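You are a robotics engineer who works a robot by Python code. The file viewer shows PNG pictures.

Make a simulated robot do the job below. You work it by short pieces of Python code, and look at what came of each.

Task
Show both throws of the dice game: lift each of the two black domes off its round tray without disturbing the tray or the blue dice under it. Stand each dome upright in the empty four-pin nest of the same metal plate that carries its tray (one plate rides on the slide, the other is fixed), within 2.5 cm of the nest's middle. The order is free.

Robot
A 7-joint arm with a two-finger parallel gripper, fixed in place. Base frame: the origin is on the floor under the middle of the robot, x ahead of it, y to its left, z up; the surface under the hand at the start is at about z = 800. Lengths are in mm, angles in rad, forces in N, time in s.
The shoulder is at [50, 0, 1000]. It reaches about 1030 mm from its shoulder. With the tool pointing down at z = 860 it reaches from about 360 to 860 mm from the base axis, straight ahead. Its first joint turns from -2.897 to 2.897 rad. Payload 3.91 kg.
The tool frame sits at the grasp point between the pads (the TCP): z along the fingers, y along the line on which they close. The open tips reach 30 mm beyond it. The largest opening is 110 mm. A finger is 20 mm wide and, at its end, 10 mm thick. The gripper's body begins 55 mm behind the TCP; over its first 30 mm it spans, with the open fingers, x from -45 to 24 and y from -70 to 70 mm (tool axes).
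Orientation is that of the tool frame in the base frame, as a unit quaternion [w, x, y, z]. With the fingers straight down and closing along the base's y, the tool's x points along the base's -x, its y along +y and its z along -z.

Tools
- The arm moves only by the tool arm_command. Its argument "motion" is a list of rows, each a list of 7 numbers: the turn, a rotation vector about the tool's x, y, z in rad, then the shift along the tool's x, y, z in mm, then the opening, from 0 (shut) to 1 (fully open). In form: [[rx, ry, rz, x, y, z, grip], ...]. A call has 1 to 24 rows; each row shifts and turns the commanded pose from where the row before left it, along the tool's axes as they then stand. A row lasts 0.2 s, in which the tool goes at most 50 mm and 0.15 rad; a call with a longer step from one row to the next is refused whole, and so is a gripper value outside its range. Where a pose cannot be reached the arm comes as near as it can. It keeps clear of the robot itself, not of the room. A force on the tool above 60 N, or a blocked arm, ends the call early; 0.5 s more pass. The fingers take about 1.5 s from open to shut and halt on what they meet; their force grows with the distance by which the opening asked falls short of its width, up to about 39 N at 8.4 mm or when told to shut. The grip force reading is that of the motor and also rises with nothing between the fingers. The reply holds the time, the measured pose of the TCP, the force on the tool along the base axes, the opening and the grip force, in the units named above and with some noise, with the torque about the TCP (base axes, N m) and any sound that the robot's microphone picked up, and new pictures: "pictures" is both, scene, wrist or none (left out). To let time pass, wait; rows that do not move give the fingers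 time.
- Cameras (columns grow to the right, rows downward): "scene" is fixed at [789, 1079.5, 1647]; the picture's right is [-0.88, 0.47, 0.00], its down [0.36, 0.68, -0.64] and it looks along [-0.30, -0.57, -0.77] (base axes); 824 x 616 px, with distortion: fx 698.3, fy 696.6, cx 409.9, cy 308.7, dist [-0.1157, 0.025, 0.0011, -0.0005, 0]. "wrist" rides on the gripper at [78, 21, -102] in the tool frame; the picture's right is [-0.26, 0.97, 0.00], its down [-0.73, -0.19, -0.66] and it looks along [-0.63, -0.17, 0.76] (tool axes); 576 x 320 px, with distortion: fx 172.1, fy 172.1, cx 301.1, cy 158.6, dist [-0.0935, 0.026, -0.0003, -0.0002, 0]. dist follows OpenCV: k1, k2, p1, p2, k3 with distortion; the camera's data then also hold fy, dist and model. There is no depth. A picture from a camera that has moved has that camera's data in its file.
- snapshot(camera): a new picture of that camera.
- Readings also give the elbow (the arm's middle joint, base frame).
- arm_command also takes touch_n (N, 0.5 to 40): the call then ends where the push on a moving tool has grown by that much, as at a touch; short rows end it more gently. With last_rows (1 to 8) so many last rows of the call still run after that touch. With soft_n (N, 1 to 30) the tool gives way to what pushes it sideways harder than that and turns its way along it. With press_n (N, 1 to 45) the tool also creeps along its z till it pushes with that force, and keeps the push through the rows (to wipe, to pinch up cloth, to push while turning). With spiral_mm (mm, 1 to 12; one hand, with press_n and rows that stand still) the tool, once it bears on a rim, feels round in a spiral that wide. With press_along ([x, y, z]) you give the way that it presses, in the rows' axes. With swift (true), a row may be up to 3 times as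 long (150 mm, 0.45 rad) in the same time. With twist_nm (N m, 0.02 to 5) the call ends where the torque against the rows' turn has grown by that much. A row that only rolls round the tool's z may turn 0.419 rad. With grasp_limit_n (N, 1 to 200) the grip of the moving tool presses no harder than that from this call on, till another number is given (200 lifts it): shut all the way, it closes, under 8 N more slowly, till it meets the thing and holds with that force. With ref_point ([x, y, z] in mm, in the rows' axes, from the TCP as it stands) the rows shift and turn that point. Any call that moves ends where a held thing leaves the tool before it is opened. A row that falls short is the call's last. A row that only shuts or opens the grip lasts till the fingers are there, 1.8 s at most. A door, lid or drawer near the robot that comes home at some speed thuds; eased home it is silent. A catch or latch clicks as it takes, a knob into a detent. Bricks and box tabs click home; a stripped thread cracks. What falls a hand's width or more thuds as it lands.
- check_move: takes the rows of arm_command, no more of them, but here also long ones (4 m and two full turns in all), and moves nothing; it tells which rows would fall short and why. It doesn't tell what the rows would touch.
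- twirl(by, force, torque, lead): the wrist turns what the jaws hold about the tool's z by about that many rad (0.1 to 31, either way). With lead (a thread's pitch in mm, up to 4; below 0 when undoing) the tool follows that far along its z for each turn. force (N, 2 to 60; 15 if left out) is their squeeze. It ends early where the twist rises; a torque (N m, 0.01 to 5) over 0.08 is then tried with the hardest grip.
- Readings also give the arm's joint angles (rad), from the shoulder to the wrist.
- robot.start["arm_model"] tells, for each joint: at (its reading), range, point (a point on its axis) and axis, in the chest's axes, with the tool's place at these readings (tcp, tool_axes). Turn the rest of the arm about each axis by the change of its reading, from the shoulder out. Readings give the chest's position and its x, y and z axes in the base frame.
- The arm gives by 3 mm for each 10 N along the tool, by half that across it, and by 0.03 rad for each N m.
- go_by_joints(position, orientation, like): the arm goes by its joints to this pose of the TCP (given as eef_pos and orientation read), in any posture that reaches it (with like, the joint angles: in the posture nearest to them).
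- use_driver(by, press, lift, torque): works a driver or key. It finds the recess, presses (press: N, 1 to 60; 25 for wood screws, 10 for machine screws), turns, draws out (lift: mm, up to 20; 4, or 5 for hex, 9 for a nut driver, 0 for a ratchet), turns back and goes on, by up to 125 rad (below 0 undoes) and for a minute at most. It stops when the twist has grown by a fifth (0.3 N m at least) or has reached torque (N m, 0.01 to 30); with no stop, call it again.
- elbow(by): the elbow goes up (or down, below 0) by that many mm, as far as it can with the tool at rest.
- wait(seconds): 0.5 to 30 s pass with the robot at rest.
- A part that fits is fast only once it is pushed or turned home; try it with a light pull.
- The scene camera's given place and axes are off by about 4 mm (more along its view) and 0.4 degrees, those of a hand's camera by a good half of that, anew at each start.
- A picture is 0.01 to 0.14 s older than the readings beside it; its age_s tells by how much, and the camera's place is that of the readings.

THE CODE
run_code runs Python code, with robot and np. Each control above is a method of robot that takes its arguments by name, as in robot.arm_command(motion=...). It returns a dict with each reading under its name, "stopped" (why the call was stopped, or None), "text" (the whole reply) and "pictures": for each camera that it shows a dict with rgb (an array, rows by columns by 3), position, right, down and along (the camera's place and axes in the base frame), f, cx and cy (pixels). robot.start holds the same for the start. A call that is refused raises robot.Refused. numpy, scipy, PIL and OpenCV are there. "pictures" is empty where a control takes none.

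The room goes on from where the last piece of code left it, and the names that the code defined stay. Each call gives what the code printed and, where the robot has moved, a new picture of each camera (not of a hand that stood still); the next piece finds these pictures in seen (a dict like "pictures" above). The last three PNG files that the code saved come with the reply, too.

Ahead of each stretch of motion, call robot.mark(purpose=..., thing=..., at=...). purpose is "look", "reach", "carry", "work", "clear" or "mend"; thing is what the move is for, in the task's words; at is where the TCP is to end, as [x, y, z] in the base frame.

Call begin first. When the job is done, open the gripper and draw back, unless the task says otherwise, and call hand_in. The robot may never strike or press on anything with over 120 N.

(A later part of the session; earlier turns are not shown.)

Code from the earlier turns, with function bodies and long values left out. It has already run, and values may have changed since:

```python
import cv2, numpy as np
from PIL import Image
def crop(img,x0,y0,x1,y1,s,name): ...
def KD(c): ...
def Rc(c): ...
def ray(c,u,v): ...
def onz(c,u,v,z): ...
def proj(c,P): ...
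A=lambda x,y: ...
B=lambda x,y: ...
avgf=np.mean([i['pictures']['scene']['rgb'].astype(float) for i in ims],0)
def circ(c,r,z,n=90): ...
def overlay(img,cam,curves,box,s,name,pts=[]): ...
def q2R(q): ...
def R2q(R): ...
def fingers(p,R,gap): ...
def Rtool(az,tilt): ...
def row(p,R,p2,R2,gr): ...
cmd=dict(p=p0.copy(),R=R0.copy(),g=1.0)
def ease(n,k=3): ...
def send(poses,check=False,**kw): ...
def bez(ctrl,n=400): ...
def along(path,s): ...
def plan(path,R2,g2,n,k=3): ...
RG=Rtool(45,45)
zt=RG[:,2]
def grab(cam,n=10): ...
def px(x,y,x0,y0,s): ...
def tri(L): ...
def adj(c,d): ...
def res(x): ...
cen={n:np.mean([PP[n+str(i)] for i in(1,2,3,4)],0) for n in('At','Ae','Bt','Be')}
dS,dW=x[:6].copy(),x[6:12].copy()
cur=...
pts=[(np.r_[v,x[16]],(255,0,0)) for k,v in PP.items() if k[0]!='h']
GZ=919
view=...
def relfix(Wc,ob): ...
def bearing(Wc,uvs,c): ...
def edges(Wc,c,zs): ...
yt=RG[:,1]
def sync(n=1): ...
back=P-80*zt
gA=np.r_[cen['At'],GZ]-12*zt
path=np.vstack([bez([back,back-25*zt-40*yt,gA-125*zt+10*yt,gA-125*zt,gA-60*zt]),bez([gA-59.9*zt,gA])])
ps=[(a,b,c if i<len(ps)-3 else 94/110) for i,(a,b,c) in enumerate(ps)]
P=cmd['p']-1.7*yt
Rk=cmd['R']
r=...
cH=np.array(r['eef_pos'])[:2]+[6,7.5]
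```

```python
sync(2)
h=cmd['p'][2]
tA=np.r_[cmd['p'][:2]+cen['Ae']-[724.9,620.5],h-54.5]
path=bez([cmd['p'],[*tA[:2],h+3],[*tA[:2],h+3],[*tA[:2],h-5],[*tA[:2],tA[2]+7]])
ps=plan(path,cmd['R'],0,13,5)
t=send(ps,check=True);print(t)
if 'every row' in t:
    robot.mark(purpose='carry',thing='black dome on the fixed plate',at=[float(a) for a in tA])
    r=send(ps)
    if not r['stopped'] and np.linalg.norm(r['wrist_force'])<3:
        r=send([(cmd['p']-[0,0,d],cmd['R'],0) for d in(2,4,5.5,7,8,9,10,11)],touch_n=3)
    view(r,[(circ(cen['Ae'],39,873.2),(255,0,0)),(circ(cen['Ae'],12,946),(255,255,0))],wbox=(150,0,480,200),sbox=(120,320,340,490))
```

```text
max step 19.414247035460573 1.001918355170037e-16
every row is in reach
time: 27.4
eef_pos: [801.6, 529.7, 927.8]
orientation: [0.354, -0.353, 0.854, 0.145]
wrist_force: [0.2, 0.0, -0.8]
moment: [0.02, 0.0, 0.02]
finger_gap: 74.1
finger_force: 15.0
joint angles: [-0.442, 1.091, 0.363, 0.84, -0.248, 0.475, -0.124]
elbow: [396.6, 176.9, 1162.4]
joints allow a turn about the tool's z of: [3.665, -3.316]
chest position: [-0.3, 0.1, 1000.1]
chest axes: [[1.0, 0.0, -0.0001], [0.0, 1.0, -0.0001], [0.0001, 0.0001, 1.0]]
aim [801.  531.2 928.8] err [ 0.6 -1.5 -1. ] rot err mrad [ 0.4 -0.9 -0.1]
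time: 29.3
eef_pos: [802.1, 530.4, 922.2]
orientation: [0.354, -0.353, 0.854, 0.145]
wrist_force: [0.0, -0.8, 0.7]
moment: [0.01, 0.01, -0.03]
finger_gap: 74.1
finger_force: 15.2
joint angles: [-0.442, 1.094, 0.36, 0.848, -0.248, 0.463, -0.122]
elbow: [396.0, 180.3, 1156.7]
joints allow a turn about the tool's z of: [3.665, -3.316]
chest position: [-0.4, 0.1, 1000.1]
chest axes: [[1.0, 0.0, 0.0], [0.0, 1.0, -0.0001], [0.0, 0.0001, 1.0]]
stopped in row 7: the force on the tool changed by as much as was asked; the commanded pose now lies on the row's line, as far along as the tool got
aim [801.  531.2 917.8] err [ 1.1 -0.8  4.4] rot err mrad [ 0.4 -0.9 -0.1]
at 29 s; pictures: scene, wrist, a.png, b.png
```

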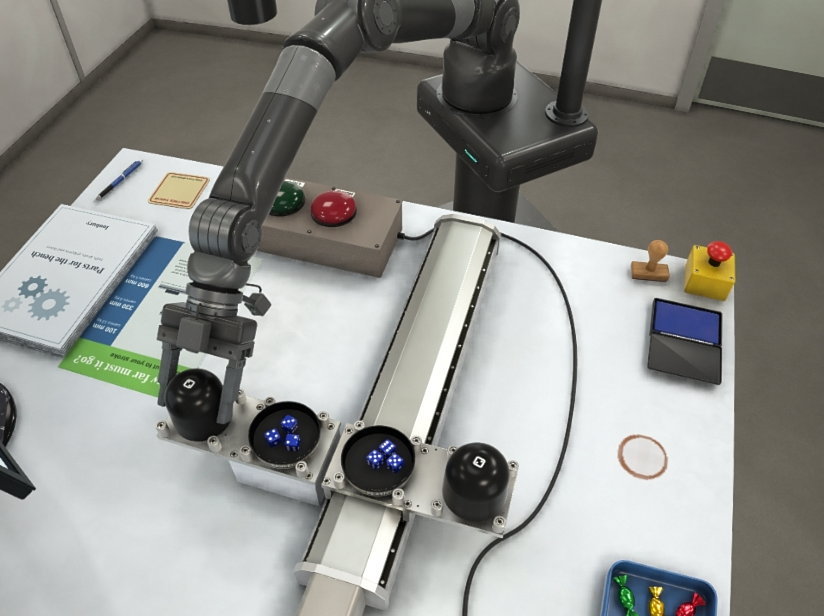

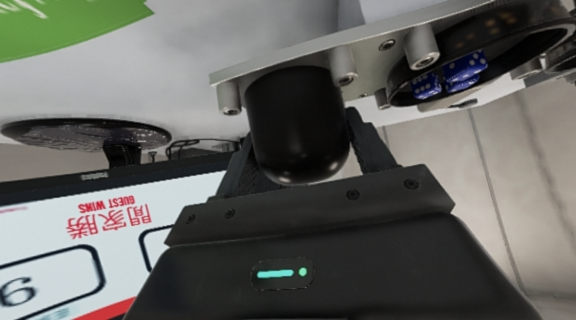

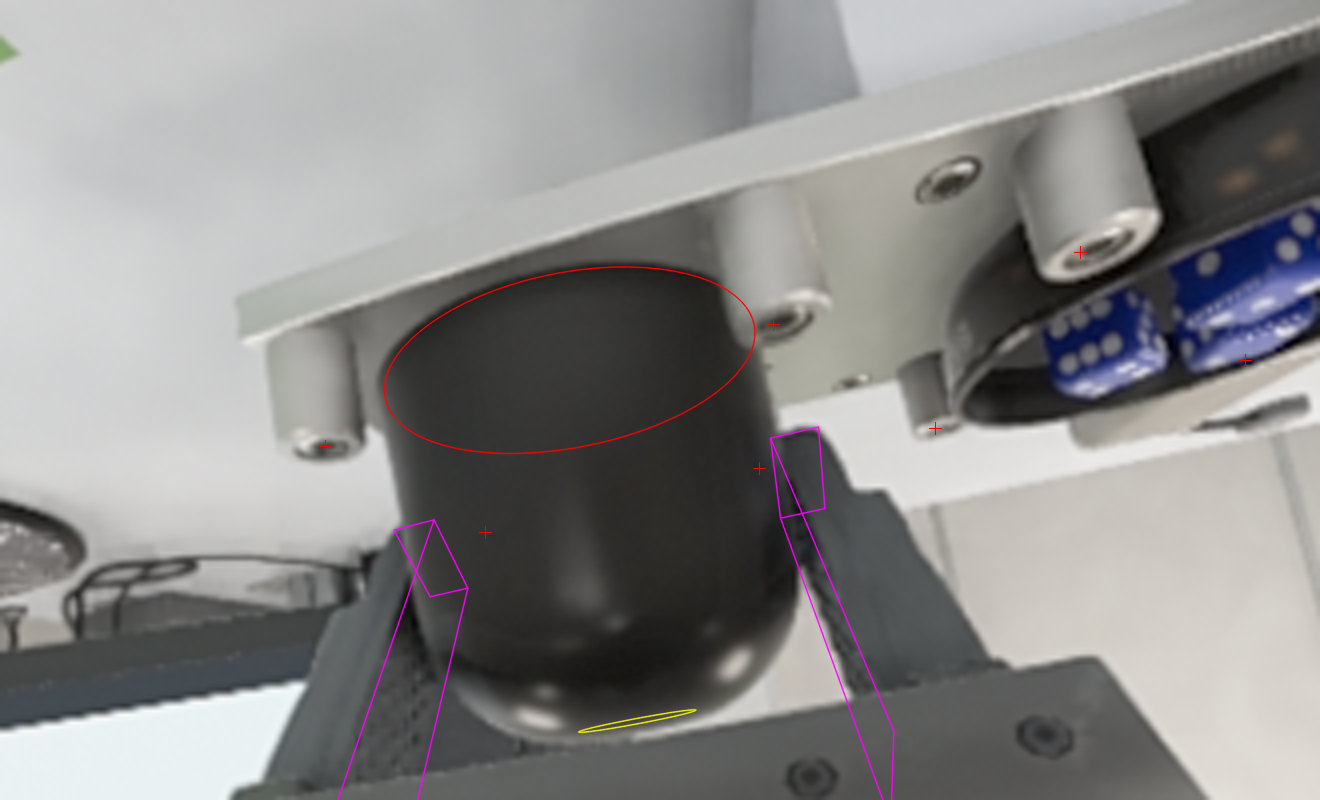

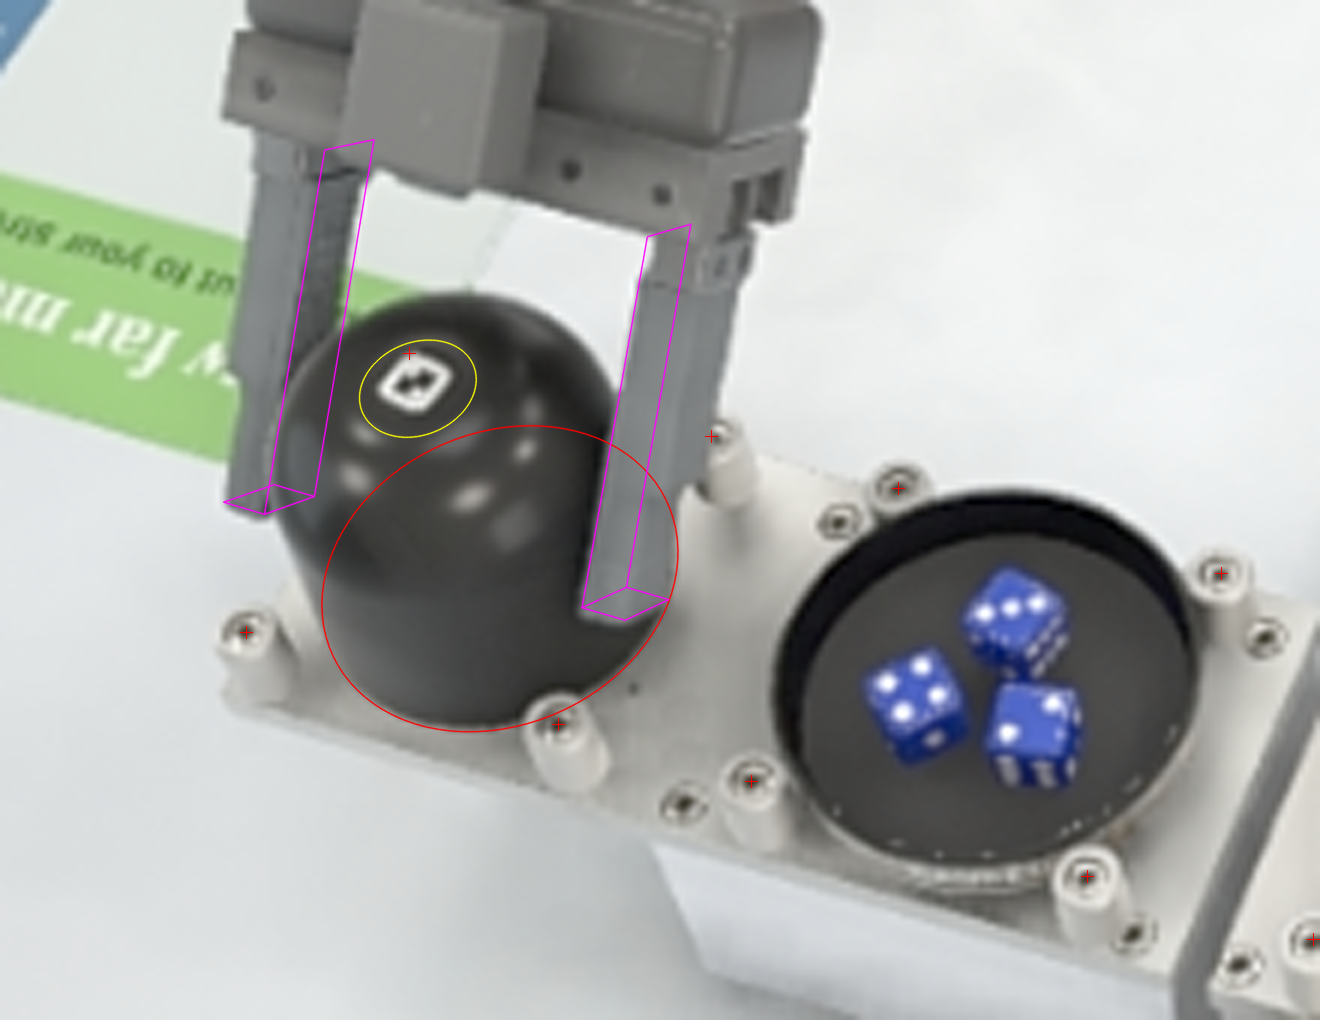

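```python
sync(2)
P=cmd['p'].copy();back=P-170*zt
robot.mark(purpose='clear',thing='black dome on the fixed plate',at=[float(a) for a in back])
r=send([(P,cmd['R'],102/110)])
assert r['finger_gap']>92
r=send(plan(bez([P,back]),cmd['R'],1,8,3))
ex=[]
for n in('Ae','Be'): ex+=[(circ(cen[n],39,873.2),(255,0,0)),(circ(cen[n],12,946.5),(255,255,0))]
for n in('At','Bt'): ex+=[(circ(cen[n],44.5,892),(0,255,0))]
Sf=adj(grab('scene',8),dS)
overlay(Sf['g'],Sf,ex,(140,350,540,550),4,'a.png',pts)
d=np.abs(Sf['rgb'].astype(float)-avgf).max(2)
Image.fromarray(np.clip(d*4,0,255).astype(np.uint8)).resize((1236,924)).save('b.png')
```

```text
time: 30.3
eef_pos: [802.2, 530.5, 921.7]
orientation: [0.354, -0.353, 0.854, 0.145]
wrist_force: [-0.6, 0.1, -0.1]
mean force: [-0.23, 0.04, 0.85]
moment: [0.0, -0.01, -0.03]
finger_gap: 102.4
finger_force: 0.2
joint angles: [-0.442, 1.096, 0.36, 0.846, -0.248, 0.463, -0.122]
elbow: [396.6, 176.9, 1160.9]
joints allow a turn about the tool's z of: [3.665, -3.316]
chest position: [-0.3, 0.1, 1000.1]
chest axes: [[1.0, 0.0, -0.0001], [0.0, 1.0, -0.0001], [0.0001, 0.0001, 1.0]]
aim [802.1 530.4 922.2] err [ 0.1  0.1 -0.5] rot err mrad [-0.  0.  0.]
time: 32.5
eef_pos: [717.5, 443.7, 1041.6]
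orientation: [0.356, -0.352, 0.853, 0.145]
wrist_force: [0.4, -0.1, -0.4]
moment: [0.01, 0.0, 0.0]
finger_gap: 107.3
finger_force: 0.1
joint angles: [-0.281, 0.663, 0.422, 1.372, -0.192, 0.379, -0.115]
elbow: [321.4, 95.4, 1309.2]
joints allow a turn about the tool's z of: [4.014, -3.491]
chest position: [-0.3, 0.1, 1000.1]
chest axes: [[1.0, 0.0, -0.0001], [0.0, 1.0, 0.0], [0.0001, 0.0, 1.0]]
aim [ 717.1  445.4 1042.4] err [ 0.4 -1.7 -0.8] rot err mrad [ 2.4 -3.8 -1.6]
at 33 s; pictures: scene, wrist, a.png, b.png
```

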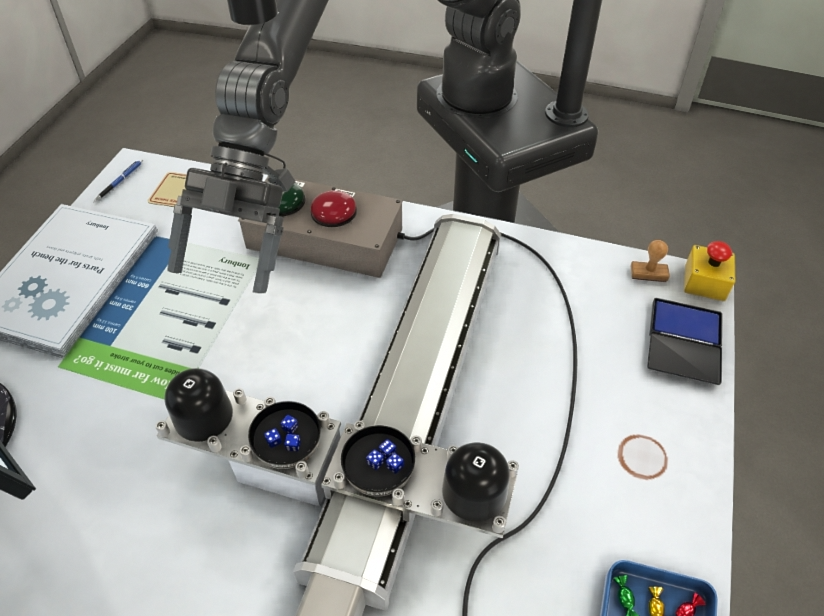

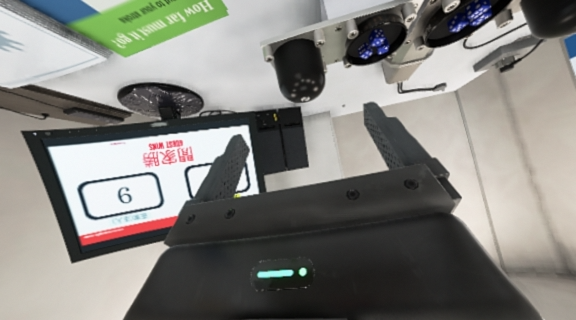

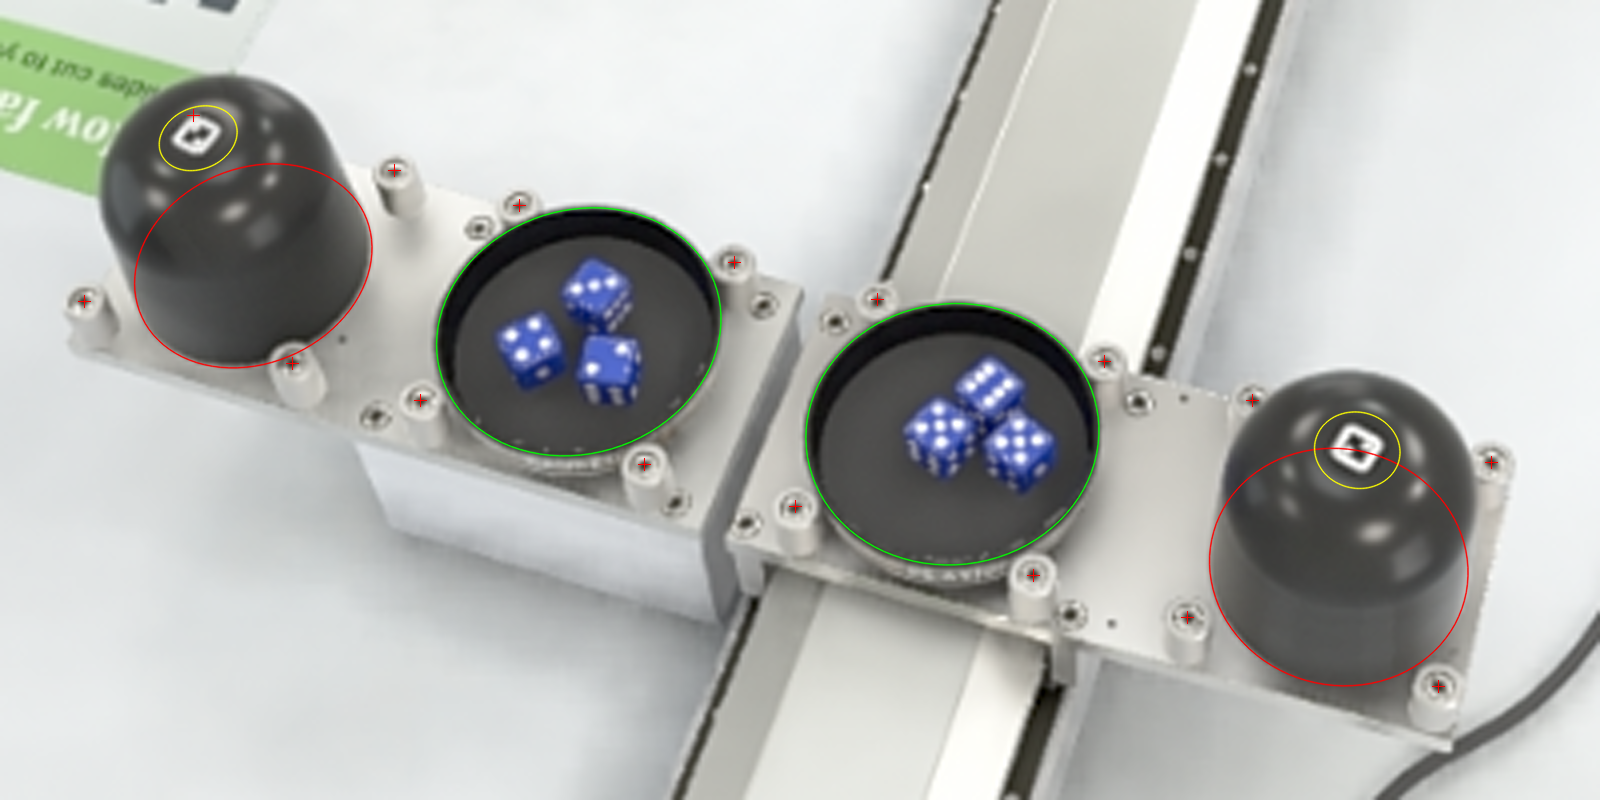

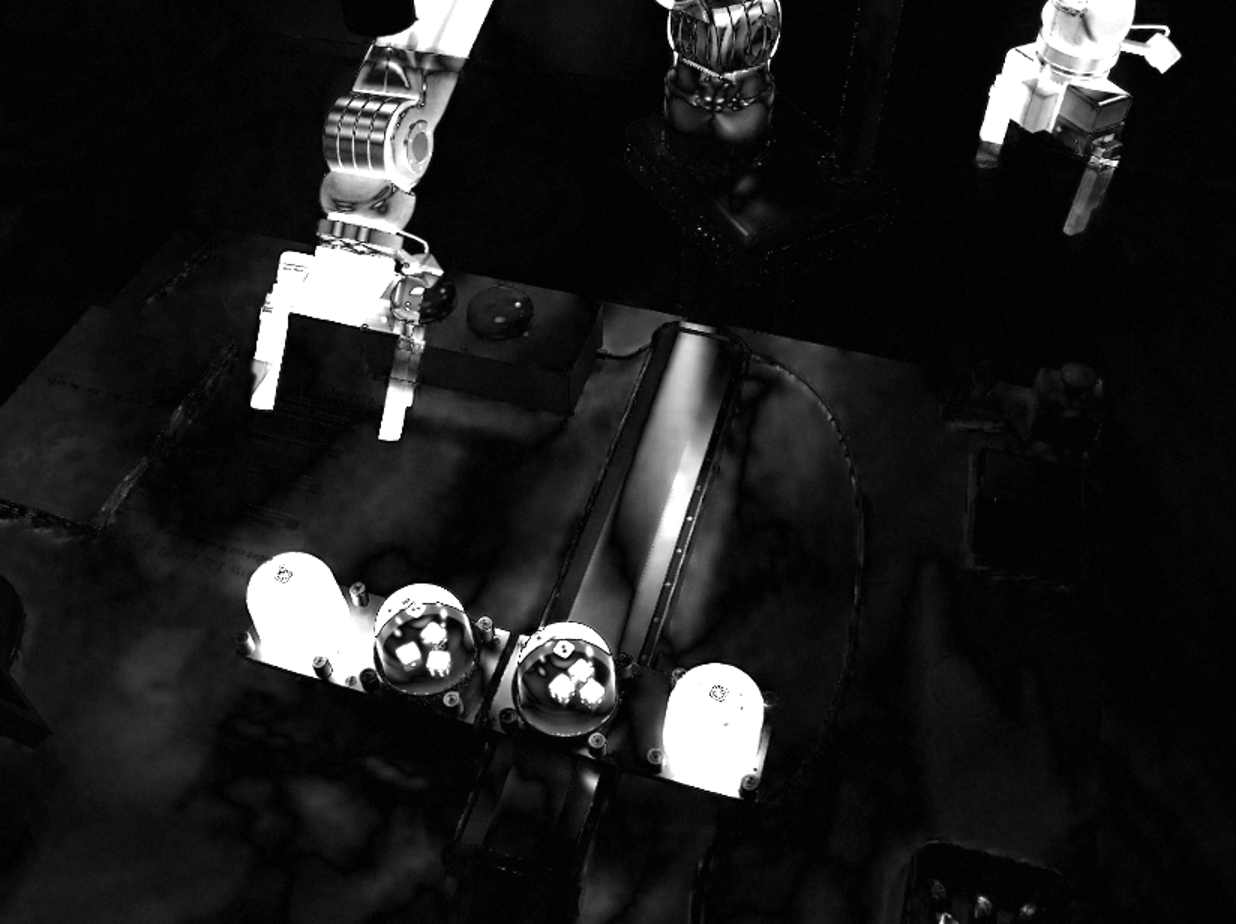

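Request:
hand_in()

```text
Handed in.
```

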